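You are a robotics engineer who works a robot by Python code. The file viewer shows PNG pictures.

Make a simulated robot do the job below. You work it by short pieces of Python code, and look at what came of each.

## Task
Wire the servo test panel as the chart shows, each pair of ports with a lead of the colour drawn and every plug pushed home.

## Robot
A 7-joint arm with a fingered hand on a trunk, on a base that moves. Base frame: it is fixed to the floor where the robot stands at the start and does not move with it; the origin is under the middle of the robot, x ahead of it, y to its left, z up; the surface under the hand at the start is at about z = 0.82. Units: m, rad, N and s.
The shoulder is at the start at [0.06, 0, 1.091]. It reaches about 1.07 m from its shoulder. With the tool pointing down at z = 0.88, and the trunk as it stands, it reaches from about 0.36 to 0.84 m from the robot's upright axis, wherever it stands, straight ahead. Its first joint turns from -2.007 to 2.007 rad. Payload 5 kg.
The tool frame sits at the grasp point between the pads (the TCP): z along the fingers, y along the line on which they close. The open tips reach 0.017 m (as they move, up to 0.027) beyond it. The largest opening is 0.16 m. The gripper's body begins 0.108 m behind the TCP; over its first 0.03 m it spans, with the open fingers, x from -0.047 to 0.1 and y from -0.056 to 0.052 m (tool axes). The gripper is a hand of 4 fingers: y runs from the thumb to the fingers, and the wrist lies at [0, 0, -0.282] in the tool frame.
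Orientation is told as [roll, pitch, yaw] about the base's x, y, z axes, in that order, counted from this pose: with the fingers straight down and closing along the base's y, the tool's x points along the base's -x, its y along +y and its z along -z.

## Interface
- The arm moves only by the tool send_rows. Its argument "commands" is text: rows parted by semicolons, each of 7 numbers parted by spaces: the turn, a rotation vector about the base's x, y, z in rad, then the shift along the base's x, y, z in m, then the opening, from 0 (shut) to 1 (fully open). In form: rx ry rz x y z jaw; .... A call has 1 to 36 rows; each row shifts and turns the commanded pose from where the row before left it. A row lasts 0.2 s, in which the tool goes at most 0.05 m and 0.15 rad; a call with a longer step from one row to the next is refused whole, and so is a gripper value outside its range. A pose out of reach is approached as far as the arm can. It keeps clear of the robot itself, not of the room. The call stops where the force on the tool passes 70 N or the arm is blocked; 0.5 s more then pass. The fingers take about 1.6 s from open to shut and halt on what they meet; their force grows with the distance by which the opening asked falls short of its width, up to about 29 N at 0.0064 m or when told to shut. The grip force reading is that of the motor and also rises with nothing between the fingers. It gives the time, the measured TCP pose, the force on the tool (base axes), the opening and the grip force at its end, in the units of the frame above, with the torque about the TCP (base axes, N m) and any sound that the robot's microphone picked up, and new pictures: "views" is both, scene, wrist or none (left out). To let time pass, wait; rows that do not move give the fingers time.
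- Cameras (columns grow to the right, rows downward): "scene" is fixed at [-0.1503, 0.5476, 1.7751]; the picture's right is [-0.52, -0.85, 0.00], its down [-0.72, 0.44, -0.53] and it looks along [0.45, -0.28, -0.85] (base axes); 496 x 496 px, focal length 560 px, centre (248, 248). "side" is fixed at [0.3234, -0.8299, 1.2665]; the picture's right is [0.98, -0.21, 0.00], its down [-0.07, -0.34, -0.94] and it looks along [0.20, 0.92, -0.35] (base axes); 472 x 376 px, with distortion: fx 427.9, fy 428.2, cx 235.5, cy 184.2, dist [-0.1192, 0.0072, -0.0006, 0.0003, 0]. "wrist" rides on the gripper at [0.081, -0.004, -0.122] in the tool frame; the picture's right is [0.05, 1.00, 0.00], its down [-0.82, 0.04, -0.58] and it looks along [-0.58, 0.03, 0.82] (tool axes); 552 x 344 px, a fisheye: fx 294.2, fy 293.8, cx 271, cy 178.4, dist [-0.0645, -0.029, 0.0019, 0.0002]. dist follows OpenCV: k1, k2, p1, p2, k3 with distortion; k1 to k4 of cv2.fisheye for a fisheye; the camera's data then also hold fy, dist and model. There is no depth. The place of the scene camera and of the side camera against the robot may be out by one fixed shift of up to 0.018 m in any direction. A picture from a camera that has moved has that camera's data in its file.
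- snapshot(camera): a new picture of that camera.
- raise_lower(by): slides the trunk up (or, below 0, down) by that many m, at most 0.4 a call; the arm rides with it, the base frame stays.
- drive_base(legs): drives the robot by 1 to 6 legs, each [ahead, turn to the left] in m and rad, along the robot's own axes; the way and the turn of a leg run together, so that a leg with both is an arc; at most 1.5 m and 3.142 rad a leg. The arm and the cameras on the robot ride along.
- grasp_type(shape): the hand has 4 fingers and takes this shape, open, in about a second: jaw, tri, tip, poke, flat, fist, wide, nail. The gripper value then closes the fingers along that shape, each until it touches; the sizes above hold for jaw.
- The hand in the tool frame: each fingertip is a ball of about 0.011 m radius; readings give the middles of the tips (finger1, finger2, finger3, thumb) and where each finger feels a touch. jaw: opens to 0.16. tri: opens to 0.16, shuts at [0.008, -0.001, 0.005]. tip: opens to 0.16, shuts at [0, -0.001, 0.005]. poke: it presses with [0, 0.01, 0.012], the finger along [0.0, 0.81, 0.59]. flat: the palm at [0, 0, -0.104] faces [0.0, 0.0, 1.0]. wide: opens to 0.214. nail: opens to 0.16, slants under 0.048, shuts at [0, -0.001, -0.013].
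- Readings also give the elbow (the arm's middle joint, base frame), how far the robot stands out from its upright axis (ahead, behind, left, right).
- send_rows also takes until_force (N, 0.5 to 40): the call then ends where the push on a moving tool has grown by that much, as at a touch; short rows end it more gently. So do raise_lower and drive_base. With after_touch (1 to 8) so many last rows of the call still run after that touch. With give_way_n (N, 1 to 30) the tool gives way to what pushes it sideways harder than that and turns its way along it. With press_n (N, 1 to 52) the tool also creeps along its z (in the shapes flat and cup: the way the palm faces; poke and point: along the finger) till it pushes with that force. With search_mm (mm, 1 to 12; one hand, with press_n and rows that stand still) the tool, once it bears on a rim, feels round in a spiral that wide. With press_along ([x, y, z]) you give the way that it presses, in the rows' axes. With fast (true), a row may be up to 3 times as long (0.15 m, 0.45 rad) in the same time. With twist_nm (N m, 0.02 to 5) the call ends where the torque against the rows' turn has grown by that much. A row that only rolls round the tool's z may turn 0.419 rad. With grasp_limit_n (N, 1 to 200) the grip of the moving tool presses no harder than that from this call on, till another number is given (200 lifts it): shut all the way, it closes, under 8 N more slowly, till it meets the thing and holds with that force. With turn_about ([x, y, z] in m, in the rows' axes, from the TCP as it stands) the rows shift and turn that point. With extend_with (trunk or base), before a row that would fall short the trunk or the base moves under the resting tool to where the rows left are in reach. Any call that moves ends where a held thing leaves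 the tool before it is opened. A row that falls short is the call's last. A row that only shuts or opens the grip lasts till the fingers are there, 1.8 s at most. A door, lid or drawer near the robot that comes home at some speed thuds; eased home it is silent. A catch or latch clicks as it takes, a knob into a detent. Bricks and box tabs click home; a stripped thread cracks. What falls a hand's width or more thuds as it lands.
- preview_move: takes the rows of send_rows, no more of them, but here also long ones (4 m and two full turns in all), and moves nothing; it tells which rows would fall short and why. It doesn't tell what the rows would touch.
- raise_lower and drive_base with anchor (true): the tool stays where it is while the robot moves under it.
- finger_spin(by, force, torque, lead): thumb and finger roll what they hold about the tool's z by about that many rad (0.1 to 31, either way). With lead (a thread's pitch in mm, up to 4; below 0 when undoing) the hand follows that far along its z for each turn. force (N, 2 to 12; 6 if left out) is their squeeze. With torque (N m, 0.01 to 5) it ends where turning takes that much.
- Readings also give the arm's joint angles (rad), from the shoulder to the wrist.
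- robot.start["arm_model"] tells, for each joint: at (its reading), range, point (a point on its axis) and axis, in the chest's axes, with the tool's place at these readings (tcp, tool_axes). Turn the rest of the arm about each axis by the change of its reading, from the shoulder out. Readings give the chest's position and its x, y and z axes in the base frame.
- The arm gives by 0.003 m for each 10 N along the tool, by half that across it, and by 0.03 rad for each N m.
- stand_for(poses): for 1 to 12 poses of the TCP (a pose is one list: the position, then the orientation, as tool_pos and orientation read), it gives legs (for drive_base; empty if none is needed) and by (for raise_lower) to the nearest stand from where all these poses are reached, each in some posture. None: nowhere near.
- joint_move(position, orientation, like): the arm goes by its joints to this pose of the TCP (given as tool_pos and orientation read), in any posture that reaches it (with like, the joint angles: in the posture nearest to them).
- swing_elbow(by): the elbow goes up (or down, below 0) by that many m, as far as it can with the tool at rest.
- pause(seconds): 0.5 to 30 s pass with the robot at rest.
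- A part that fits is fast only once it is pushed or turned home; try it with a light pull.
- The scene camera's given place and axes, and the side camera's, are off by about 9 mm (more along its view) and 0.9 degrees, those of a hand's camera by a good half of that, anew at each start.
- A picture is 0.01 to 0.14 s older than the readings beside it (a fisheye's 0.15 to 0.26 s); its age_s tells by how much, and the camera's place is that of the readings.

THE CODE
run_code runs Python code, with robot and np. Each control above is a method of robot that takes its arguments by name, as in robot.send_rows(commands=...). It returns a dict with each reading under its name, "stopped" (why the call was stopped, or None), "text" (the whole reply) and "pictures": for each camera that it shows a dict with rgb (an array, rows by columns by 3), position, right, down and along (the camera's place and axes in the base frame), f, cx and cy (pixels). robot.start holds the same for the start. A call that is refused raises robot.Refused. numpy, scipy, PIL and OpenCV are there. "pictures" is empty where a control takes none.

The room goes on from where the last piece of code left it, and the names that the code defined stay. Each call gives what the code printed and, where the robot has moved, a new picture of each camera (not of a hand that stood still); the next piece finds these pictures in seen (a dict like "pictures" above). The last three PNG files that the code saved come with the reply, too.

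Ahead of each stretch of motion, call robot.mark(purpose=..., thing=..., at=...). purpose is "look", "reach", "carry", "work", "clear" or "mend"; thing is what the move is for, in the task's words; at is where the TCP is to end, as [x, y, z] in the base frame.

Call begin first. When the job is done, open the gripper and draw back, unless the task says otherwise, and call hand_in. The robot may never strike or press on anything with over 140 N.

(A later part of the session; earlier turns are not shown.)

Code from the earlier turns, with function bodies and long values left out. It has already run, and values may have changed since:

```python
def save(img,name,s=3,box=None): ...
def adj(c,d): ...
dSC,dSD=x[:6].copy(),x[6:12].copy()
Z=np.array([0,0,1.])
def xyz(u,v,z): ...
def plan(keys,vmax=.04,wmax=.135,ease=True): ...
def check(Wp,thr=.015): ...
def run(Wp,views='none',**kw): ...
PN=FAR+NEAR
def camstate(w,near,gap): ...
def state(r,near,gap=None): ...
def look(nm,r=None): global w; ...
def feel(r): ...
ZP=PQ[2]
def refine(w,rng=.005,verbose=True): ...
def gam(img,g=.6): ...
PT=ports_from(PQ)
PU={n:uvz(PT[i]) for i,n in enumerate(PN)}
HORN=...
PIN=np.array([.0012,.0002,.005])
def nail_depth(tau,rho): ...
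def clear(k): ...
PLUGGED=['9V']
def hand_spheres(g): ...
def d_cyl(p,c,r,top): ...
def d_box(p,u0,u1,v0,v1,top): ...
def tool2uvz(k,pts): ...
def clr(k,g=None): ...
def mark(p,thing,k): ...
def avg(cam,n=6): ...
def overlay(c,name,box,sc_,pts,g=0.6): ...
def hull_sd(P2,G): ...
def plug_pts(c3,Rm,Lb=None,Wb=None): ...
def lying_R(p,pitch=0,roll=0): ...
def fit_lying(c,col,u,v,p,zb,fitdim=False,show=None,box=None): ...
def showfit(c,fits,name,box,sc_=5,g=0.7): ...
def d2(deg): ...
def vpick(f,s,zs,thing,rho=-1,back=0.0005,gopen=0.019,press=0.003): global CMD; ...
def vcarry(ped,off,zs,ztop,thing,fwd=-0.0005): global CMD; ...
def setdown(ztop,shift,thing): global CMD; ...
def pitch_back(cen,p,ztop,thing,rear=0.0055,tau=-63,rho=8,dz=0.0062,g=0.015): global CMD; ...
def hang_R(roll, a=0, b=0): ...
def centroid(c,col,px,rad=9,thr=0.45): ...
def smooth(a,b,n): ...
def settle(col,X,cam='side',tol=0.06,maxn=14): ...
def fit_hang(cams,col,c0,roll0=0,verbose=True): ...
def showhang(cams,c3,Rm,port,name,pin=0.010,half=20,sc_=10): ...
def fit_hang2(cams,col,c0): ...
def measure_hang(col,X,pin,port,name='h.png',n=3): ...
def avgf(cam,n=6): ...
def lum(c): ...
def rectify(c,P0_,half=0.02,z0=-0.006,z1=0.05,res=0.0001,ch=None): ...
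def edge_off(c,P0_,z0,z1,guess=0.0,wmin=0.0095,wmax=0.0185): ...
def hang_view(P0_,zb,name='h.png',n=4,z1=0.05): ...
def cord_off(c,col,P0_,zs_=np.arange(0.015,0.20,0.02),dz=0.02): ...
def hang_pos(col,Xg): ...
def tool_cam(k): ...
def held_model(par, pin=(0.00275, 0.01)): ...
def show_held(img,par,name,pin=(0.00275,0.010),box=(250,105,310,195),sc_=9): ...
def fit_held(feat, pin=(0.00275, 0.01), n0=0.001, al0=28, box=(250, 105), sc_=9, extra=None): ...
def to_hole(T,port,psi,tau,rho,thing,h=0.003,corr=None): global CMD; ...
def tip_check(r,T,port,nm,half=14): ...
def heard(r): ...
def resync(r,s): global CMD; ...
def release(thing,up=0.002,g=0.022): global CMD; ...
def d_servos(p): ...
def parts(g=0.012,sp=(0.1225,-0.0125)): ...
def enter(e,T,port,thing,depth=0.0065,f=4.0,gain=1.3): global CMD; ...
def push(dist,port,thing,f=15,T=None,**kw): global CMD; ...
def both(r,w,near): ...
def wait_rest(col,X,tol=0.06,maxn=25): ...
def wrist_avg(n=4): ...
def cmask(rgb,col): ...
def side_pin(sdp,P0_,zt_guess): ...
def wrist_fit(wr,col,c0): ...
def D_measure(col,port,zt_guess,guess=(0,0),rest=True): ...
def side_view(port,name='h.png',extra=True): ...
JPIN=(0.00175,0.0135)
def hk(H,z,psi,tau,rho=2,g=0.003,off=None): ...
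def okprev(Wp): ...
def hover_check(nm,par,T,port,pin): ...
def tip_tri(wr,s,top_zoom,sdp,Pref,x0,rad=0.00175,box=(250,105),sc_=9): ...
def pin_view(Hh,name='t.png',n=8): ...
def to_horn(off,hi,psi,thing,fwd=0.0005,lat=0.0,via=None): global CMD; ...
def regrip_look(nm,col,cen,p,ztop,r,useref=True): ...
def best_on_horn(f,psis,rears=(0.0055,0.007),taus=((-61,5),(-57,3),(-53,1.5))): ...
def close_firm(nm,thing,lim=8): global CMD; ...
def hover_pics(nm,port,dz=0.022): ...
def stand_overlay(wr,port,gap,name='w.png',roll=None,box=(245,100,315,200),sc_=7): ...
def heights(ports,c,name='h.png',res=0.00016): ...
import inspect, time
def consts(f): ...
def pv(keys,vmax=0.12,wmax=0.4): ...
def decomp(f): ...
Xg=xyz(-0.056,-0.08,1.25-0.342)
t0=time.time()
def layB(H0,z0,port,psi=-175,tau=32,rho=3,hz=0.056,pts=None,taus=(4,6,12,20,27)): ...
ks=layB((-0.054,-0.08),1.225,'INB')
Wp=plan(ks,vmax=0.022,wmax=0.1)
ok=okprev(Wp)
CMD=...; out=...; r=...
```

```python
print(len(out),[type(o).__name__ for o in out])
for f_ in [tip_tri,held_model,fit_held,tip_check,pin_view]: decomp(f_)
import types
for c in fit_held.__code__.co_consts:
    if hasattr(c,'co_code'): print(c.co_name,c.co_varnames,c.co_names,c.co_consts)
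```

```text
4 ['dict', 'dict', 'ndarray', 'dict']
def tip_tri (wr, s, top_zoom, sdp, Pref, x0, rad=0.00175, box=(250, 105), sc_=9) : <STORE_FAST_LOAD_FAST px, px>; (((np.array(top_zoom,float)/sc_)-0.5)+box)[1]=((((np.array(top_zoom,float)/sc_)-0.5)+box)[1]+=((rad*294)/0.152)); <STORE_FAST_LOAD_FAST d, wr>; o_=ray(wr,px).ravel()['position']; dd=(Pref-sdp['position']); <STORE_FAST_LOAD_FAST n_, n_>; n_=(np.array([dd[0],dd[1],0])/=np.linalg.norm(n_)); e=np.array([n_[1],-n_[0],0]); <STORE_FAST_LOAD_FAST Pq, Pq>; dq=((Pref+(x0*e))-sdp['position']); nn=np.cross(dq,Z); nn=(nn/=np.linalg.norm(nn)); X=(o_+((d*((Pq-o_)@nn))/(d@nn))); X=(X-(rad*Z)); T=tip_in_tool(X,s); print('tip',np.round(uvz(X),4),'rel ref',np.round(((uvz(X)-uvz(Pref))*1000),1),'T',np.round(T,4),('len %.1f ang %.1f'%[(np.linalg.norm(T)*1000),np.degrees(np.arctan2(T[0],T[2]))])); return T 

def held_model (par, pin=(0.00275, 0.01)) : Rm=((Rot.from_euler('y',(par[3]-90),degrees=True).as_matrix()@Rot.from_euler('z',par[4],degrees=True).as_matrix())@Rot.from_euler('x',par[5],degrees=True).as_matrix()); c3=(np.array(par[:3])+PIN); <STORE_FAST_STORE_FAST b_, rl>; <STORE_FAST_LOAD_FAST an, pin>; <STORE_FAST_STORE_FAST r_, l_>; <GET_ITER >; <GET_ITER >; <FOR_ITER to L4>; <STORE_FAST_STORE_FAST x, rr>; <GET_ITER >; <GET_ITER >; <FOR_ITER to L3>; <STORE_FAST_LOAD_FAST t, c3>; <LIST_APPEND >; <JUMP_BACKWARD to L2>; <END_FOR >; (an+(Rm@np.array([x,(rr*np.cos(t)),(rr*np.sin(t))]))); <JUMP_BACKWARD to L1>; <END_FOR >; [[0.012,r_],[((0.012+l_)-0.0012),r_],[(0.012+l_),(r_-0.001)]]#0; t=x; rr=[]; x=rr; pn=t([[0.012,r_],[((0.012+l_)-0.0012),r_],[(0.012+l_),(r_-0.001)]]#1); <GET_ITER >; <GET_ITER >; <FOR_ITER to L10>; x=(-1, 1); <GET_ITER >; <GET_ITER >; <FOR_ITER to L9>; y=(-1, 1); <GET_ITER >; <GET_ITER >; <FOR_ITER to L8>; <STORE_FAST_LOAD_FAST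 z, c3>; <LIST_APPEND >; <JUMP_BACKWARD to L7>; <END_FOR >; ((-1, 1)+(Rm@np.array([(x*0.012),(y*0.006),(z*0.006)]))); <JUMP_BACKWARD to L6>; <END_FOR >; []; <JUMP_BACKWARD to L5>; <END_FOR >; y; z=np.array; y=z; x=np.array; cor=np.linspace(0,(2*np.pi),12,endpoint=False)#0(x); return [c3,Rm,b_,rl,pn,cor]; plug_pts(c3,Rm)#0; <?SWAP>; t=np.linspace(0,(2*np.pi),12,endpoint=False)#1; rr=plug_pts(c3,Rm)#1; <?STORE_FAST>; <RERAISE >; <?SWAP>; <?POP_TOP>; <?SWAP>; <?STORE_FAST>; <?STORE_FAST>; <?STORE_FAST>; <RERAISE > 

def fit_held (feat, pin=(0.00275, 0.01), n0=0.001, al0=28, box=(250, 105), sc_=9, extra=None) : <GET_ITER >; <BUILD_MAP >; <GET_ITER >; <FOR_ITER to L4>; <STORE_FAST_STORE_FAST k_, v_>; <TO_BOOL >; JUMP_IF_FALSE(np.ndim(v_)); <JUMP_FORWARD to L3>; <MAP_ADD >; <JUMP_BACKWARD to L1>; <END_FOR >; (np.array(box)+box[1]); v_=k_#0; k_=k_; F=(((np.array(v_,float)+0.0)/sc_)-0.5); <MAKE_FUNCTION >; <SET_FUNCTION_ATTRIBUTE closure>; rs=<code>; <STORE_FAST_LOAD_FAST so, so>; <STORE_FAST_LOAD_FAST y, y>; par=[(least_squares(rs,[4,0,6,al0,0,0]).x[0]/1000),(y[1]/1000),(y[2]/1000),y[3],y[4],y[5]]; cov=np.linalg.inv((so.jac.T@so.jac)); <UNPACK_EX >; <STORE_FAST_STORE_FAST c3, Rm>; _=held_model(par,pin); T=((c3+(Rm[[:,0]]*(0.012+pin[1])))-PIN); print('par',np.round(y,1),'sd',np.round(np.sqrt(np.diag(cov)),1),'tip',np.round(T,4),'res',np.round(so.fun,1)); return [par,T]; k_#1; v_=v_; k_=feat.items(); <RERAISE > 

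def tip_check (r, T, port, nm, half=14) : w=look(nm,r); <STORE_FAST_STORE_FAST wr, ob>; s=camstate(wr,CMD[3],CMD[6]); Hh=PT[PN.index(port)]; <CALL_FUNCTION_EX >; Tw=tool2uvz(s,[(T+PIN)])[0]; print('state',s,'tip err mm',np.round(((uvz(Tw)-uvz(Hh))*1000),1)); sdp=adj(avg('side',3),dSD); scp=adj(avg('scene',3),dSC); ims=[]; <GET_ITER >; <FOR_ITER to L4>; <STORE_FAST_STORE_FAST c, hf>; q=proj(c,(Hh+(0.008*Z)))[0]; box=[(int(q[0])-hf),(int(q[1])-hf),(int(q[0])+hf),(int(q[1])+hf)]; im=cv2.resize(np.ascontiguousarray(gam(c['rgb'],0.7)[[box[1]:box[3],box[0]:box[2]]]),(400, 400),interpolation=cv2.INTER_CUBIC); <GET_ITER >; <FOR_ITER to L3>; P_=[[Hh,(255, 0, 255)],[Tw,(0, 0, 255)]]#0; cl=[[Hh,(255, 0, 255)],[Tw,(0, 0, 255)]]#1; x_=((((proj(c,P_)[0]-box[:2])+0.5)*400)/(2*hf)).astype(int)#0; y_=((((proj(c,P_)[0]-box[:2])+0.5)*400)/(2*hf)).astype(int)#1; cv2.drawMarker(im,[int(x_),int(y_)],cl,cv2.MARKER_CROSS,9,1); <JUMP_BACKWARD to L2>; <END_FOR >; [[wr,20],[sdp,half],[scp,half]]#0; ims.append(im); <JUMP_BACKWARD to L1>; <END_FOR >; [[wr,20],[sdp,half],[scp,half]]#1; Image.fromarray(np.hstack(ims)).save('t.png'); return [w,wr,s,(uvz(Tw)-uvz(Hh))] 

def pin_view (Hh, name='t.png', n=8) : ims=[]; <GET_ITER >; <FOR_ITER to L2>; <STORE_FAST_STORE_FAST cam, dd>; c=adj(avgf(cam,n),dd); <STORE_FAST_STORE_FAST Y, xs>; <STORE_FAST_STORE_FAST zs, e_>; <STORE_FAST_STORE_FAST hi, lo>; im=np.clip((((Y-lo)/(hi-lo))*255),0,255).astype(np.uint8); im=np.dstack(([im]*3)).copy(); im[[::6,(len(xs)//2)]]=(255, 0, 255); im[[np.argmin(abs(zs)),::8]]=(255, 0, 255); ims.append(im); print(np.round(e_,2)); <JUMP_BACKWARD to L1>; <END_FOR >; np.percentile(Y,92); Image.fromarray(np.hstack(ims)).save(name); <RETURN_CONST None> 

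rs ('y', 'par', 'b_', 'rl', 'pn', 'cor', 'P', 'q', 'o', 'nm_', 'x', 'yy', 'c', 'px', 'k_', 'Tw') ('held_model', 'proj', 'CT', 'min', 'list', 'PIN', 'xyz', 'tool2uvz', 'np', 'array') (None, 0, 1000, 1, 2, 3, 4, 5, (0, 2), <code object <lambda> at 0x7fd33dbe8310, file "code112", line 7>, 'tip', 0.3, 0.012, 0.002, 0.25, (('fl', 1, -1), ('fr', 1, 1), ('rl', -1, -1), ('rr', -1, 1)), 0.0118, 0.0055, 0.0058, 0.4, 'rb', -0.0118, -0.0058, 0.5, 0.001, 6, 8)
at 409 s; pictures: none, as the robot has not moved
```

```python
w,wr,s,sdp=out
Hh=PT[PN.index('INB')]
par,T1=fit_held(dict(tip=(229,130),fl=(165,285),fr=(342,285),rl=(174,646),rr=(374,646)),pin=JPIN,n0=0.0003,al0=30)
print(tool2uvz(s,[T1+PIN])[0]-PU['INB'])
T2=tip_tri(wr,s,(229,130),sdp,Hh+Z*0.025,0.00045)
show_held(wr['rgb'],par,'t.png',pin=JPIN)
fBb,er=fit_lying(adj(avg('scene',4),dSC),'blue',-0.04,-0.065,-110,ZP); print(fBb,er)
```

```text
par [ 1.  -0.6  2.9 34.3 -4.1  3.7] sd [0.5 0.1 0.8 0.7 0.3 1.4] tip [ 0.0154 -0.0024  0.0239] res [ 1.3  0.4 -1.1 -1.7 -0.  -0.8  1.3  0.8 -0.9  0.4  0.5  0.7  0.5]
[ 0.0007 -0.0008  0.0294]
tip [0.0903 0.0532 0.8852] rel ref [ 1.5 -0.6  3.8] T [ 0.015  -0.0023  0.0248] len 29.1 ang 31.2
[  -0.0479   -0.0617 -125.9232    0.024     0.012 ] 0.14039868376698708
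at 409 s; pictures: t.png
```

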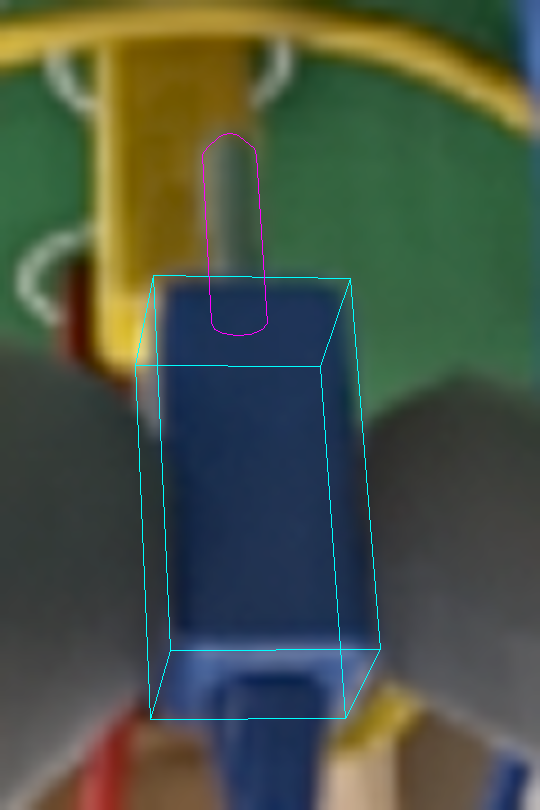

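```python
T=np.array([0.0149,-0.0023,0.0251])
r=to_hole(T,'INB',-175,33,4,'blue plug to IN B',corr=np.array([-0.001,0,-0.0005]))
w,wr,s,e=tip_check(r,T,'INB','b1t'); print(state(r,CMD[3]),CMD)
pin_view(Hh,'p.png')
```

```text
t=410.4 uvz=[0.0861 0.0538 0.8945] F(uvz)=[-0.8 -0.  -0.1] gap=0.0094 gf=7.9 q=[-1.12  0.42 -0.19  2.13 -1.01  0.87  0.49] stop=None
rings ['CH7', 'INA', 'INB', 'SWITCH', 'ENCODER', 'LAMP'] d [-1.5 -0.7  1.1  0.4 -0.1  0.3] rms 0.11
state [   0.088     0.0543    0.8895 -175.5513   32.8174    4.1159    0.005 ] tip err mm [0.2 0.3 3.7]
[   0.0878    0.0545    0.8897 -175.5308   32.7528    4.0987    0.0094] [   0.0867    0.054     0.8882 -175.       33.        4.        0.005 ]
[0.63 0.77]
[ 0.4  -0.92]
at 410 s; pictures: scene, wrist, side, t.png, p.png
```

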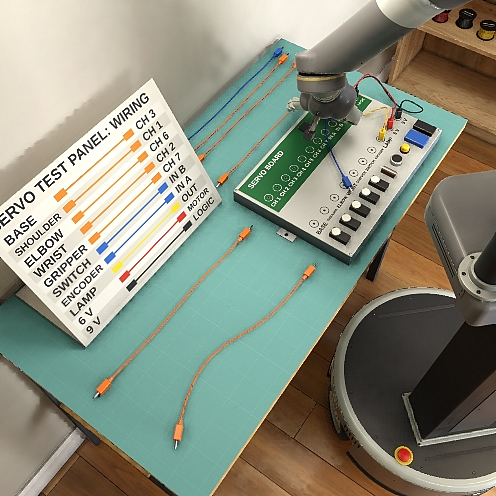

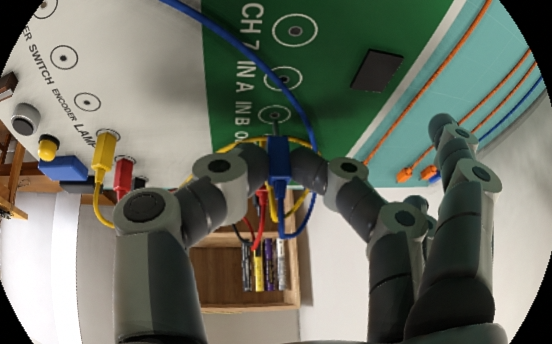

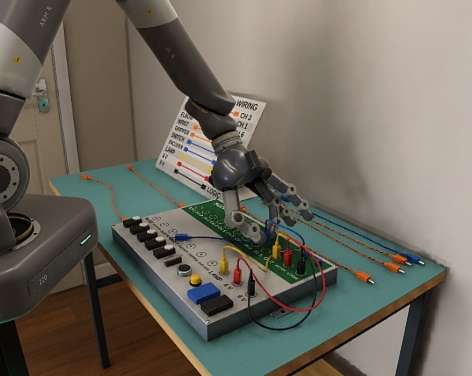

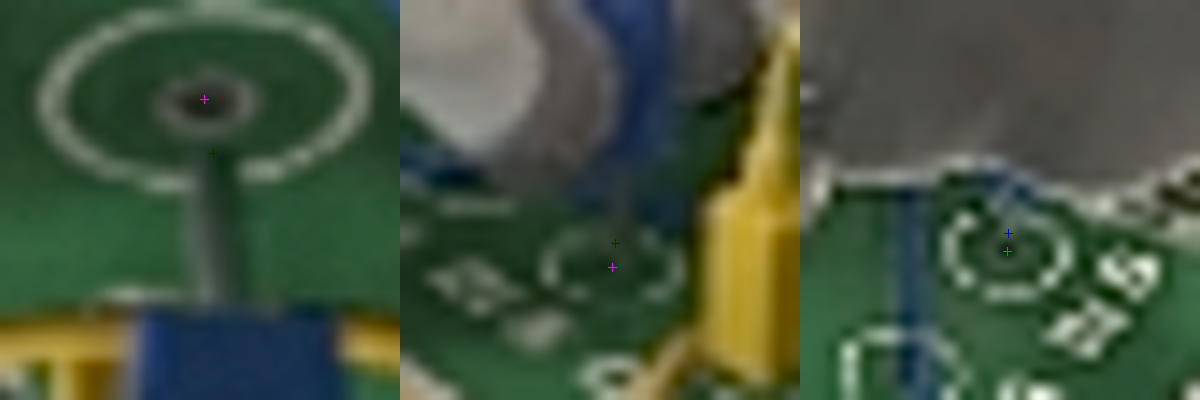

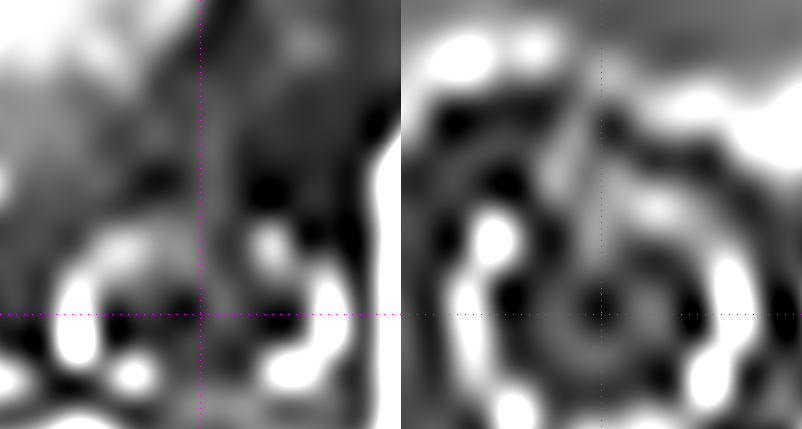

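```python
e=np.array([0.0007,0.0003,0.0037])
r,w,wr,s,dep=enter(e,T,'INB','blue plug into IN B',depth=0.0065,f=4.0,gain=1.2); feel(r)
overlay(wr,'w.png',(245,100,315,190),7,[Hh],0.6)
print(CMD,s)
```

```text
t=412.4 uvz=[0.0852 0.0523 0.8841] F(uvz)=[0.7 0.  1.5] gap=0.0094 gf=7.9 q=[-1.12  0.44 -0.19  2.13 -1.02  0.85  0.52] stop=None
rings ['CH7', 'INA', 'INB', 'SWITCH', 'ENCODER', 'LAMP'] d [-0.9 -0.9  1.2  0.8 -0.9 -0.3] rms 0.08
tip depth mm 5.0 []
['moment: [-0.01, -0.03, -0.03]', 'fingertips: [[0.0293, 0.0948, 0.0045], [0.0003, 0.0143, 0.0053], [-0.0306, 0.0942, 0.0032], [0.0006, -0.0167, 0.0027]]', 'touch: [-, [-0.0001, 0.006, 0.0052], -, [0.0, -0.0064, 0.0036]]', "joints allow a turn about the tool's z of: [3.316, -3.665]"]
[   0.0858    0.0537    0.878  -175.       33.        4.        0.005 ] [   0.0871    0.0539    0.8808 -175.523    32.8315    4.1671    0.005 ]
at 412 s; pictures: scene, wrist, side, w.png
```

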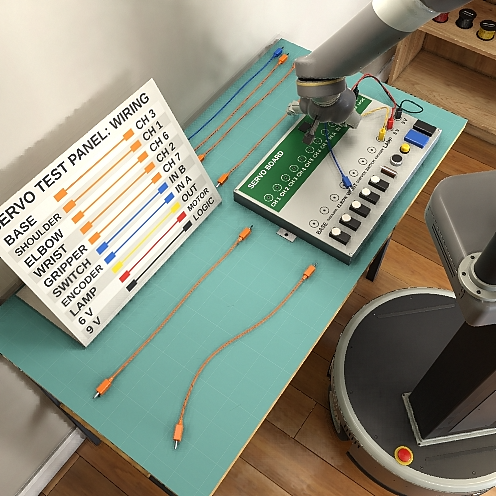

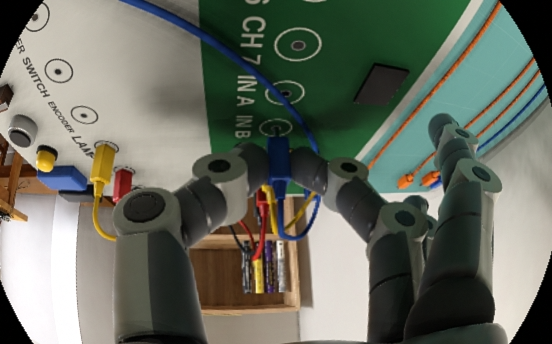

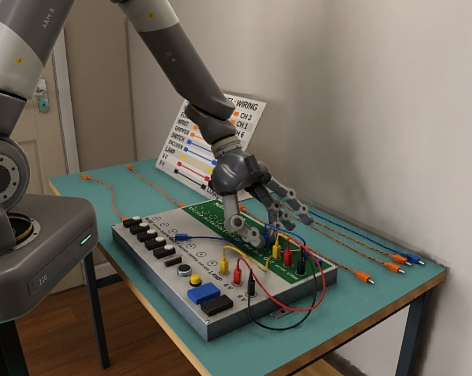

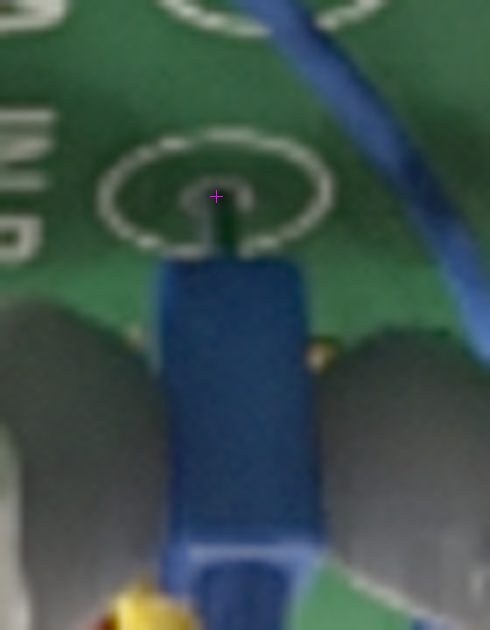

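```python
r,w,wr,s=push(0.014,'INB','blue plug into IN B',15,T,grasp_limit_n=16)
stand_overlay(wr,'INB',0.001,'t.png')
print(CMD)
```

```text
t=415.1 uvz=[0.0858 0.0518 0.8767] F(uvz)=[-0.3 -0.6  3.7] gap=0.0094 gf=15.9 q=[-1.12  0.45 -0.19  2.13 -1.02  0.83  0.54] stop=stopped in row 10: the force on the tool changed by as much as was asked; the commanded pose now lies on the row's line, as far along as the tool got
['moment: [0.01, 0.02, 0.0]', 'fingertips: [[0.0301, 0.0942, 0.0036], [-0.0006, 0.0135, 0.0057], [-0.0298, 0.0932, 0.0048], [0.0002, -0.016, 0.0032]]', 'touch: [-, [0.0001, 0.0056, 0.0046], -, [-0.0002, -0.0072, 0.0054]]', "joints allow a turn about the tool's z of: [3.316, -3.665]"]
rings ['CH7', 'INA', 'SWITCH', 'ENCODER', 'LAMP'] d [-0.2 -0.5  0.4 -0.3 -0.3  1.3] rms 0.08
['heard: snap'] pinch h mm 16.2 cmd-act -2.7 tip depth 13.1
[   0.0858    0.0537    0.87   -175.       33.        4.        0.005 ]
at 415 s; pictures: scene, wrist, side, w.png, t.png
```

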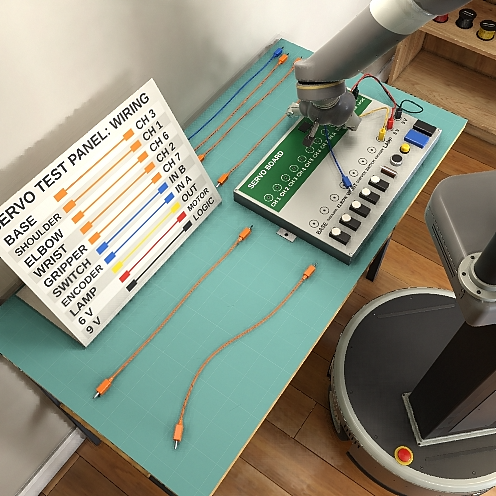

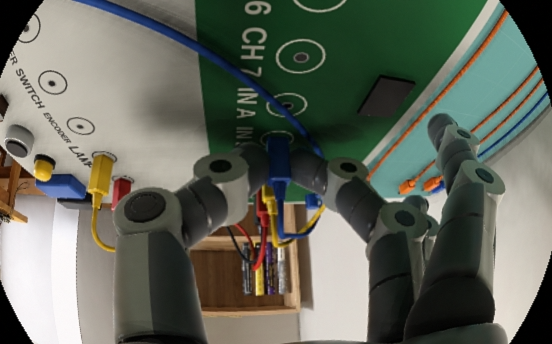

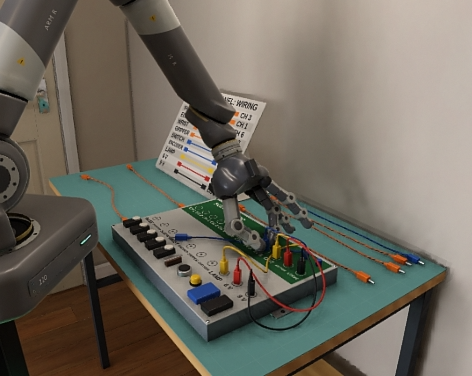

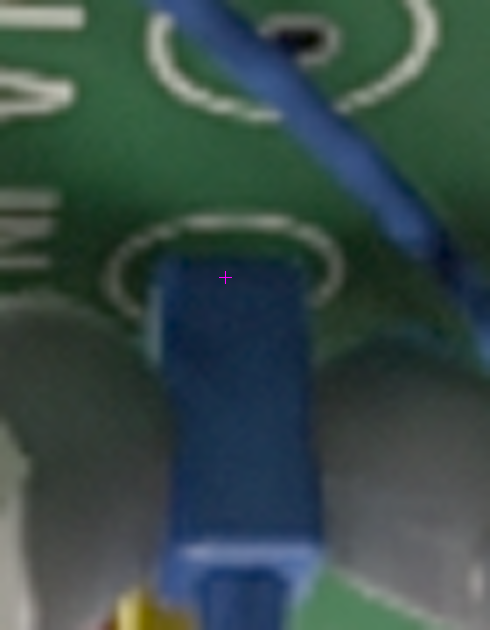

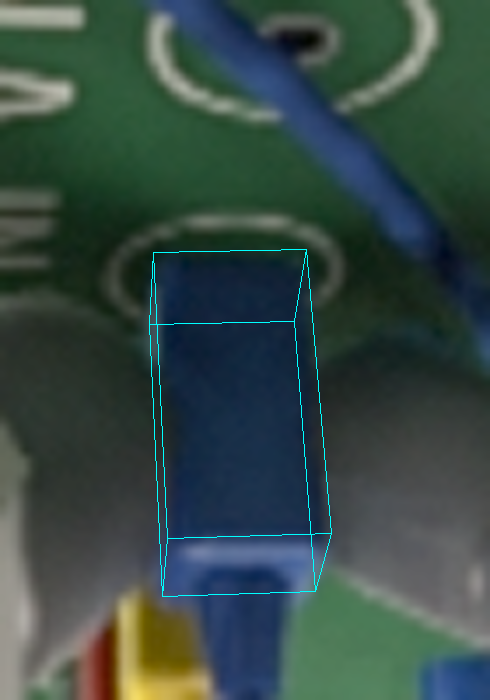

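```python
PLUGGED.append('INB')
kc=release('blue plug in IN B',up=0.003,g=0.022)
scp=adj(avg('scene',4),dSC)
fBb,er=fit_lying(scp,'blue',-0.048,-0.062,-126,ZP); print(fBb,er)
kp=np.array([fBb[0],fBb[1],ZP+0.0115,fBb[2],0,-1,0.019]); print(clr(kp))
kh=np.array([fBb[0],fBb[1],ZP+0.05,fBb[2],0,-1,0.022])
ks=[CMD.copy(),kc,np.array([0.03,0.025,ZP+0.072,-160,18,2,0.022]),kh]
Wp=plan(ks,vmax=0.03,wmax=0.13)
check(Wp); ok=okprev(Wp); print(ok)
if ok:
    mark('reach','blue lead, second plug',kh)
    r=run(list(Wp)+[kh],views='wrist'); CMD=kh.copy(); feel(r)
    w=look('b1B',r); wr,ob=refine(w); s=camstate(wr,CMD[3],CMD[6]); print(s,state(r,CMD[3]))
    f,er=fit_lying(wr,'blue',fBb[0],fBb[1],fBb[2],ZP); print(f,er)
    showfit(wr,[[xyz(f[0],f[1],ZP+0.006),lying_R(f[2])]],'w.png',(190,60,370,205),4)
```

```text
t=416.5 uvz=[0.0854 0.0529 0.8778] F(uvz)=[-0.2 -0.3  0.5] gap=0.0221 gf=0.0 q=[-1.12  0.45 -0.19  2.13 -1.02  0.83  0.54] stop=None
[  -0.0479   -0.0617 -125.8415    0.024     0.012 ] 0.14156305118269505
{'th': (2.8, 0), 'fi': (0.7, 0), 'nail': (-2.0, 0), 'sp': (15.9, 0)}
rows 11 tight: {'fing/panel': (8, 0), 'fing/INB': (3, 0), 'thumb/panel': (5, 0), 'thumb/INB': (6, 0)}
every row is in reach
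True
t=419.1 uvz=[-0.0454 -0.0612  0.9128] F(uvz)=[ 0.5 -0.9 -0.6] gap=0.0222 gf=0.0 q=[-0.83  0.11  0.12  2.35 -0.26  0.81 -0.96] stop=None
['moment: [-0.03, -0.04, 0.02]', 'fingertips: [[0.0301, 0.1247, -0.0151], [0.0004, 0.0213, 0.0059], [-0.0298, 0.1248, -0.0152], [-0.0001, -0.0234, 0.0043]]', "joints allow a turn about the tool's z of: [4.014, -2.094]"]
rings ['CH1', 'CH2', 'CH3', 'CH5', 'CH6', 'CH7', 'INA', 'INB', 'BASE', 'SHOULDER', 'ELBOW'] d [ 2.1  0.   3.6 -0.4  0.2 -5.2] rms 0.07
[  -0.0455   -0.0597    0.9095 -126.4719    0.2131   -1.1292    0.022 ] [  -0.0462   -0.0621    0.9078 -126.142     0.1719   -1.0886    0.0222]
[  -0.0489   -0.0624 -126.1246    0.024     0.012 ] 0.09934293833292224
at 419 s; pictures: scene, wrist, side, w.png
```

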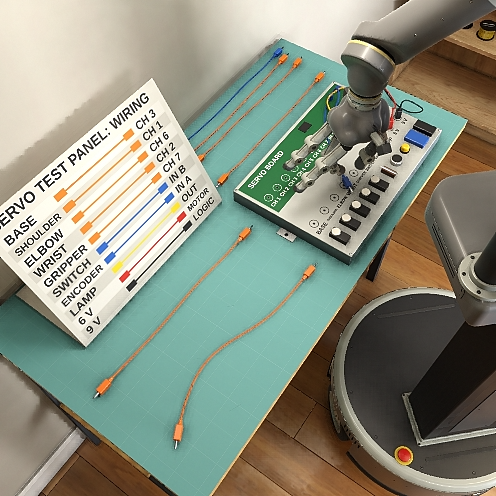

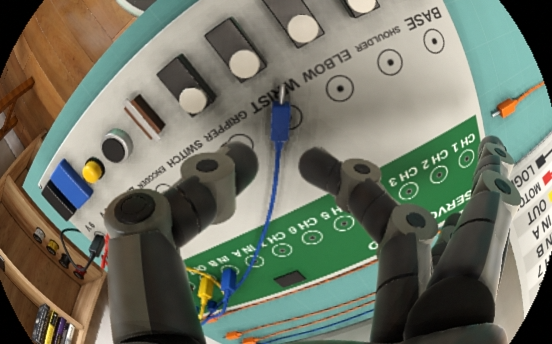

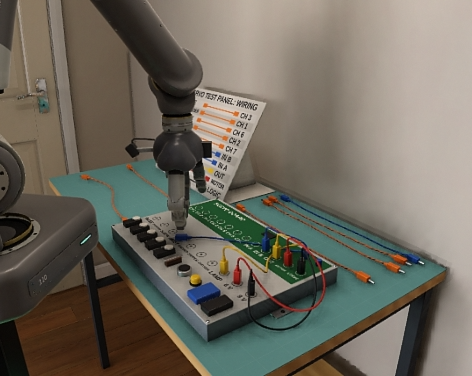

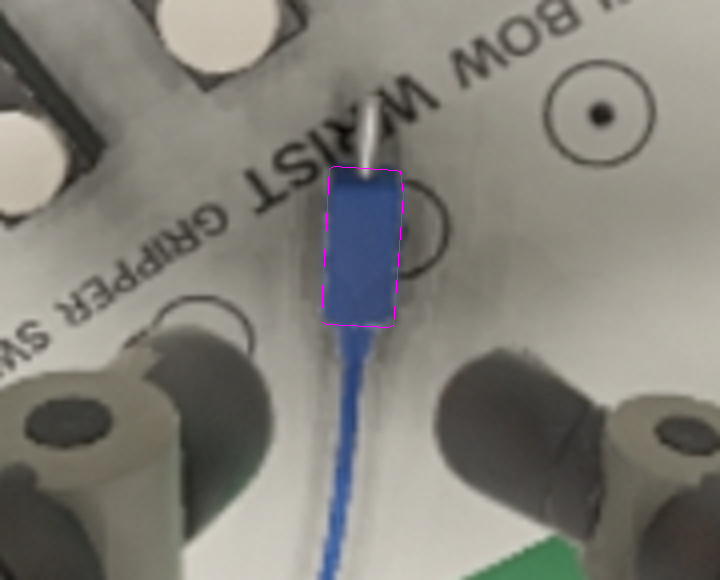

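```python
def pick_B(f,s,r,col,thing,zs=ZP):
    sm=s.copy(); st=state(r,CMD[3]); sm[:2]=CMD[:2]+0.6*(s[:2]-CMD[:2])
    r=vpick(f,sm,zs,thing,back=-0.0005,press=0.0032)
    w=look('g',r); s=camstate(w,CMD[3],CMD[6]); print(s,state(r,CMD[3]),CMD)
    fg,er=fit_lying(w,col,s[0],s[1],f[2],s[2]-0.0135); print(fg,er)
    off=np.array([(fg[:2]-s[:2])@d2(s[3]),(fg[:2]-s[:2])@d2(s[3]+90),(fg[2]-s[3]+180)%360-180]); print('off',off)
    showfit(w,[[xyz(fg[0],fg[1],s[2]-0.0135+0.006),lying_R(fg[2])]],'w.png',(210,95,350,205),5)
    return r,off
r,off=pick_B(f,s,r,'blue','blue lead, second plug')
```

```text
t=421.8 uvz=[-0.0494 -0.0637  0.8752] F(uvz)=[ 1.2 -0.6  3.7] gap=0.0113 gf=3.8 q=[-0.84  0.2   0.12  2.37 -0.25  0.69 -0.89] stop=None
['moment: [-0.09, -0.01, 0.01]', 'fingertips: [[0.0306, 0.1068, -0.0017], [0.0, 0.014, 0.0052], [-0.03, 0.111, -0.0047], [0.0004, -0.0178, 0.0034]]', 'touch: [-, [-0.0003, 0.0051, 0.006], -, [0.0006, -0.0149, 0.0142]]', "joints allow a turn about the tool's z of: [4.363, -2.793]"]
[  -0.0494   -0.0636    0.8702 -126.2584    0.0821   -1.2583    0.007 ] [  -0.0501   -0.0646    0.8702 -126.2       0.1719   -1.3178    0.0113] [  -0.0506   -0.064     0.867  -126.1246    0.       -1.        0.007 ]
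[  -0.0485   -0.0639 -125.1879    0.024     0.012 ] 0.19837502523298428
off [-0.0003  0.0009  1.0704]
at 422 s; pictures: scene, wrist, side, w.png
```

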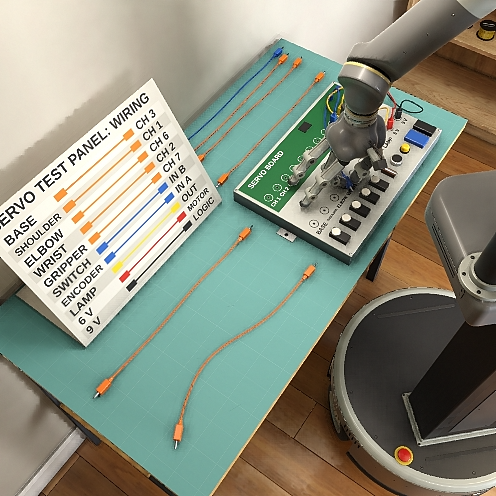

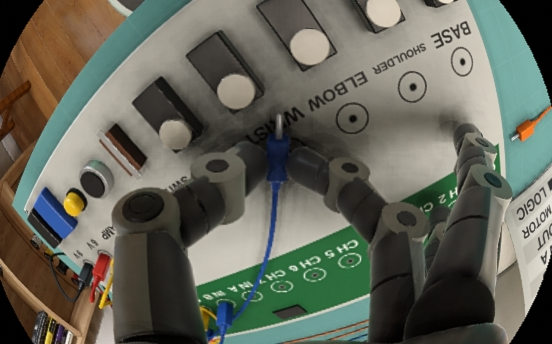

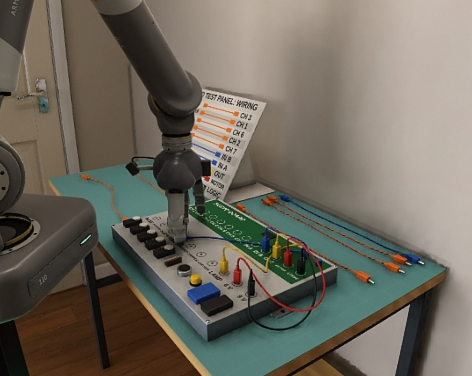

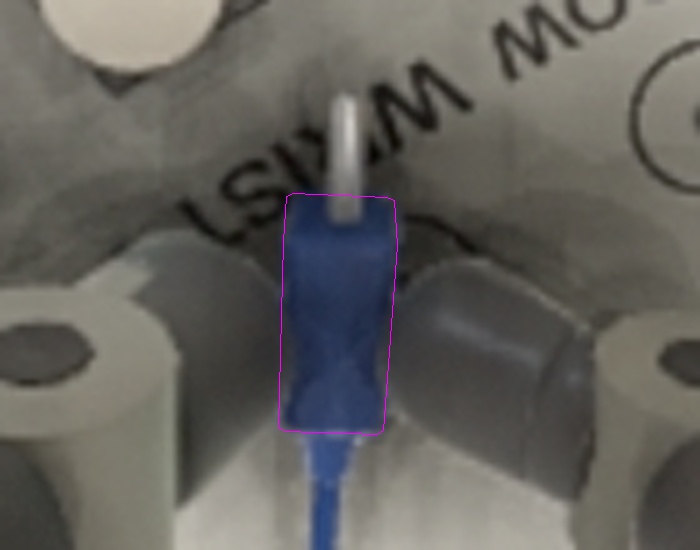

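```python
def horn_show(wr,s,col,hi):
    fc,er=fit_lying(wr,col,s[0],s[1],s[3],s[2]-0.0135); 
    print('plug',fc[:3],'rms %.2f'%er,'rel horn mm',np.round((fc[:2]-HORN[hi][:2])*1000,1),'bottom above horn %.1f'%((s[2]-0.0135-ZP-0.0133)*1000))
    showfit(wr,[[xyz(fc[0],fc[1],s[2]-0.0135+0.006),lying_R(fc[2])]],'w.png',(210,85,350,205),5)
    return fc
r,wr,s,cen=to_horn(off,3,-97,'blue lead, second plug')
print(s,state(r,CMD[3]),CMD,HORN[3])
fc=horn_show(wr,s,'blue',3)
```

```text
t=424.0 uvz=[-0.054  -0.1118  0.8935] F(uvz)=[ 0.3  0.2 -0.4] gap=0.0109 gf=4.0 q=[-0.79  0.04  0.21  2.49 -0.24  0.71 -1.37] stop=None
['moment: [0.04, 0.02, 0.0]', 'fingertips: [[0.0301, 0.1054, -0.0011], [-0.0002, 0.014, 0.0062], [-0.0308, 0.1052, -0.0006], [0.0004, -0.0178, 0.0034]]', 'touch: [-, [0.0006, 0.0059, 0.006], -, [-0.0001, -0.0063, 0.0075]]', "joints allow a turn about the tool's z of: [4.014, -1.047]"]
rings ['CH3', 'CH4', 'CH5', 'CH6', 'CH7', 'BASE', 'SHOULDER', 'WRIST', 'LAMP', '6V'] d [ 0.3 -1.4  1.9  0.2  2.6 -1.2] rms 0.14
[ -0.0529  -0.1111   0.8904 -97.5088  -0.1797  -1.2241   0.007 ] [ -0.0543  -0.113    0.8885 -97.4896  -0.0573  -1.2605   0.0109] [ -0.055   -0.1118   0.8875 -97.       0.      -1.       0.007 ] [-0.0539 -0.1103  0.8696]
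plug [ -0.0522  -0.1112 -97.4994] rms 0.22 rel horn mm [ 1.7 -0.9] bottom above horn 7.1
at 424 s; pictures: scene, wrist, side, w.png
```

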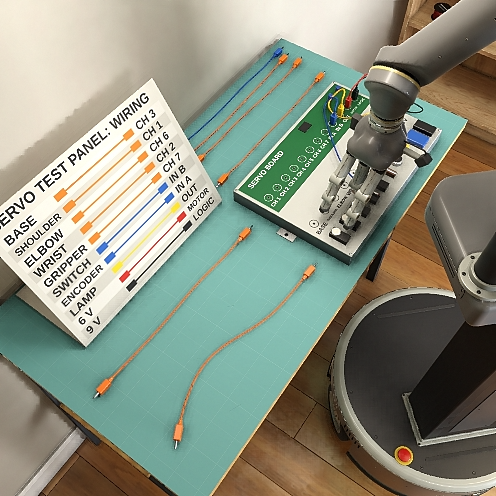

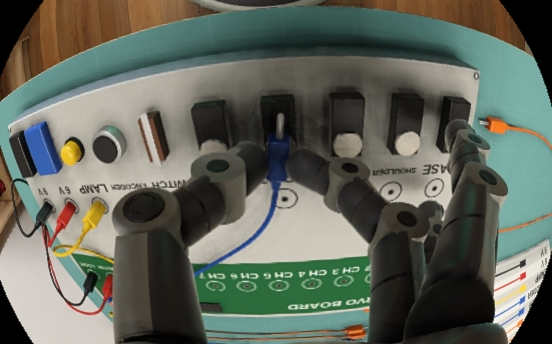

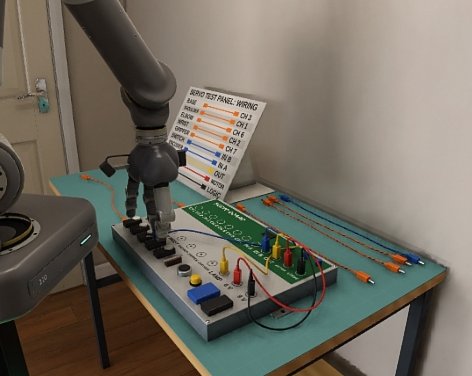

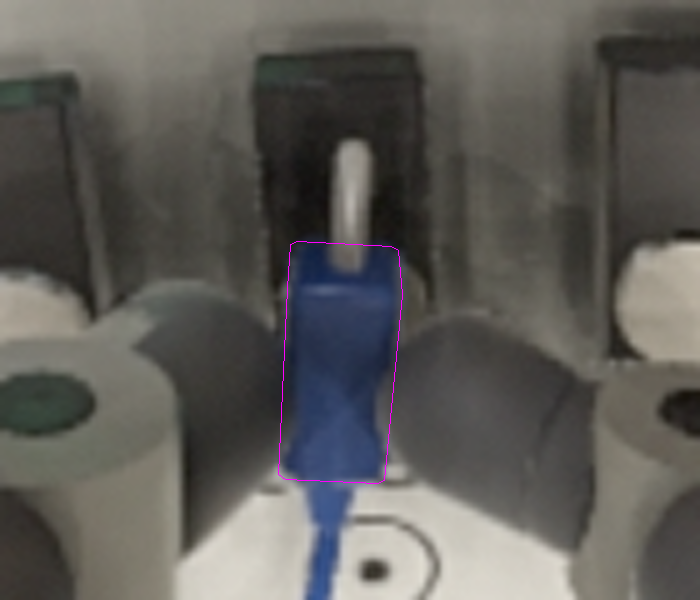

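```python
shift=np.array([-0.0014,0.0])
cen=fc[:2]+shift+0.6*(CMD[:2]-s[:2])
ZH=ZP+0.0133
kt=np.array([*(cen-0.007*d2(-99)),ZH+0.007,-99,-59,5,0.016]); print(clr(kt)); print(pv([CMD.copy(),kt],vmax=0.03,wmax=0.13)[1][:200])
r=setdown(ZH,shift,'blue lead, second plug')
r=pitch_back(cen,-99,ZH,'blue lead, second plug',rear=0.005,tau=-59,rho=5,dz=0.007,g=0.016)
out=regrip_look('b1Br','blue',cen,-99,ZH,r,useref=False); print(CMD)
```

```text
{'th': (-1.5, 4), 'fi': (0.6, 0), 'nail': (2.5, 0), 'sp': (2.8, 0)}
every row is in reach
every row is in reach
fingertips at the last pose, as now bent (base frame): [[0.295, 0.048, 0.913], [0.325, -0.036, 0.877], [0.324, 0.059, 0.862], [0.335, -0.066, 0.875]]
t=425.0 uvz=[-0.0551 -0.1119  0.8887] F(uvz)=[0.2 0.1 3.5] gap=0.0108 gf=4.1 q=[-0.79  0.06  0.22  2.5  -0.24  0.69 -1.35] stop=None
['moment: [-0.03, -0.02, 0.03]', 'fingertips: [[0.0301, 0.1054, -0.0011], [-0.0002, 0.014, 0.0062], [-0.0308, 0.1052, -0.0006], [-0.0002, -0.017, 0.0034]]', 'touch: [-, [0.0003, 0.0054, 0.0047], -, [0.0003, -0.0069, 0.0064]]', "joints allow a turn about the tool's z of: [4.014, -1.047]"]
t=427.7 uvz=[-0.051  -0.0993  0.8793] F(uvz)=[-1.9  1.   0.5] gap=0.0169 gf=0.0 q=[-0.66  0.81  0.18  1.76 -0.52  1.93 -2.06] stop=None
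['moment: [-0.01, 0.01, 0.06]', 'fingertips: [[0.0298, 0.1243, -0.0151], [0.0004, 0.018, 0.0062], [-0.0303, 0.125, -0.0149], [0.0, -0.0189, 0.0043]]', 'touch: [-, -, -, [-0.0068, -0.0319, 0.0039]]', "joints allow a turn about the tool's z of: [6.283, -1.571]"]
plug [  -0.0555   -0.1126 -105.8126] rms 0.11 from rear 3.4 left -0.0 above axis 2.5 relyaw -6.8
[ -0.0538  -0.1047   0.8768 -99.     -59.       5.       0.016 ]
at 428 s; pictures: scene, wrist, side, w.png
```

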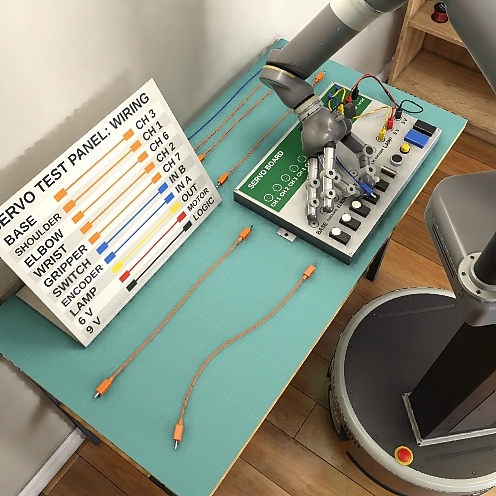

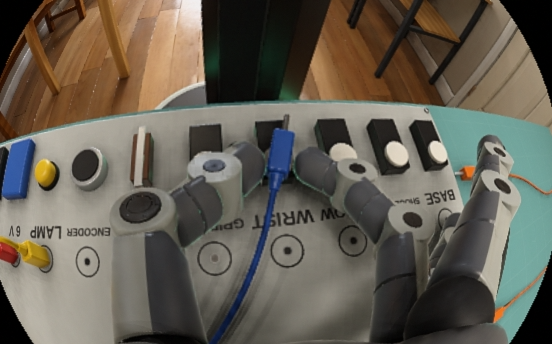

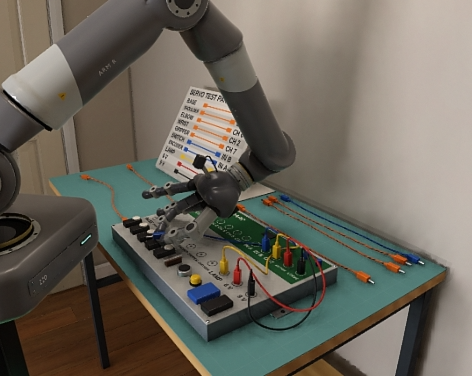

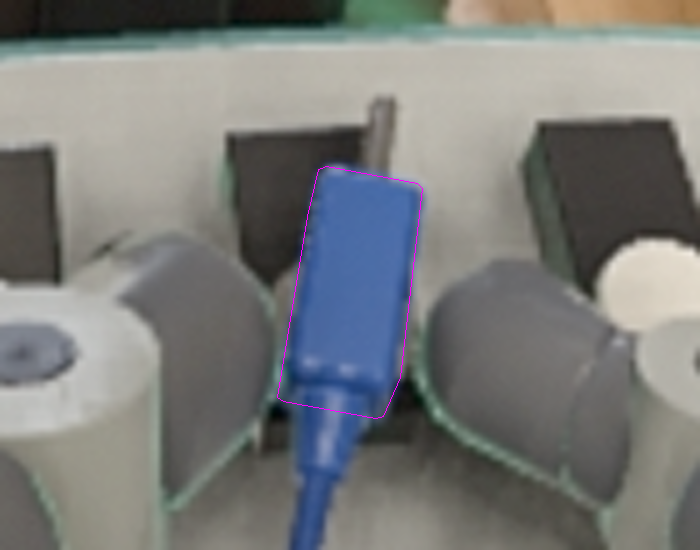

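```python
k=CMD.copy(); k[:2]+=0.0019*d2(-104); k[3]=-100.5
mark('reach','blue lead, second plug',k)
r=run([CMD,k,k],views='wrist'); CMD=k.copy(); feel(r)
out=regrip_look('b1Br','blue',out[0][:2],out[0][2],ZH,r,useref=False)
if 0.004<=out[2]<=0.007 and abs(out[3])<0.002:
    r,w=close_firm('b1Bf','blue lead, second plug')
```

```text
t=428.6 uvz=[-0.0528 -0.1007  0.8802] F(uvz)=[-2.9  5.4 -1.2] gap=0.0171 gf=0.1 q=[-0.65  0.81  0.18  1.77 -0.5   1.92 -2.06] stop=None
['moment: [0.06, -0.02, 0.14]', 'fingertips: [[0.0298, 0.1243, -0.0151], [0.0004, 0.018, 0.0062], [-0.0303, 0.125, -0.0149], [0.0004, -0.0198, 0.0038]]', 'touch: [-, -, -, [-0.0065, -0.0324, 0.0027]]', "joints allow a turn about the tool's z of: [6.283, -1.571]"]
plug [  -0.0561   -0.1118 -107.5637] rms 0.11 from rear 3.9 left -0.2 above axis 3.0 relyaw -7.1
at 429 s; pictures: scene, wrist, side, w.png
```

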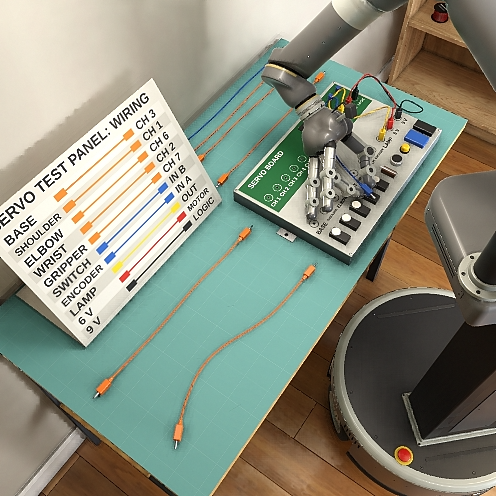

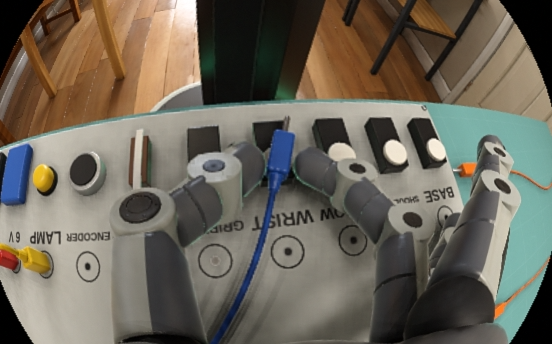

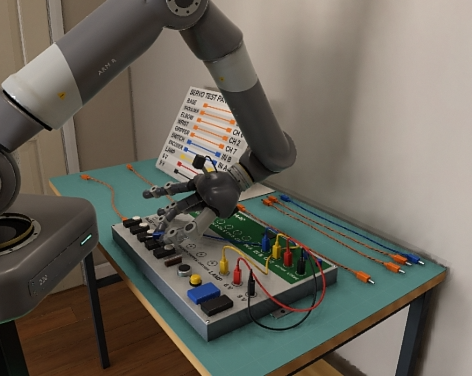

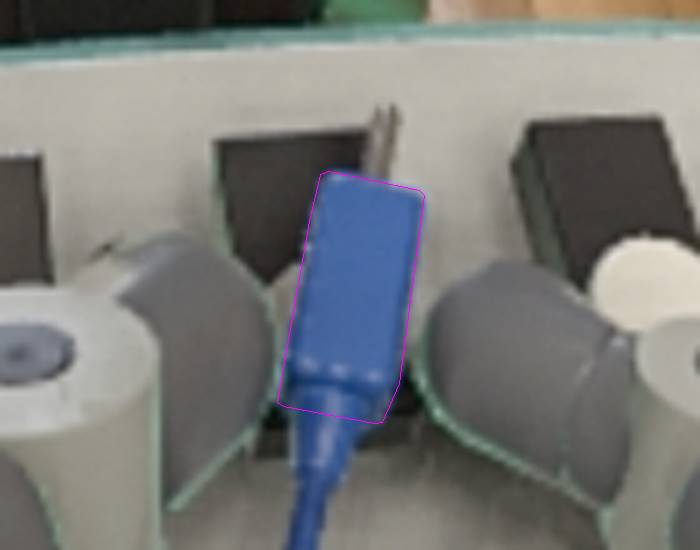

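```python
k2=CMD.copy(); k2[2]-=0.001; k2[3]=-99.5; k2[6]=0.005
k1=k2.copy(); k1[6]=0.0135
mark('reach','blue lead, second plug',k2)
r=run([CMD,k1,k2,k2,k2],grasp_limit_n=8,views='wrist'); CMD=k2.copy(); feel(r)
w=look('b1Bf',r); save(gam(w['rgb'],0.8),'w2.png',5,(210,95,350,205)); print(state(r,CMD[3]))
```

```text
t=430.1 uvz=[-0.0505 -0.1023  0.8787] F(uvz)=[-0.9  1.2  4.4] gap=0.0135 gf=8.2 q=[-0.65  0.81  0.19  1.78 -0.51  1.91 -2.07] stop=None
['moment: [0.43, 0.0, -0.07]', 'fingertips: [[0.0305, 0.0983, 0.0027], [-0.0004, 0.0146, 0.0054], [-0.03, 0.1079, -0.0016], [0.0009, -0.0172, 0.0028]]', 'touch: [-, [0.0002, 0.0067, 0.0066], [-0.0379, 0.1068, 0.0025], [-0.001, -0.0058, 0.0028]]', "joints allow a turn about the tool's z of: [6.283, -1.571]"]
[ -0.0517  -0.1071   0.8772 -99.7752 -58.7633   5.1476   0.0135]
at 430 s; pictures: scene, wrist, side, w2.png
```

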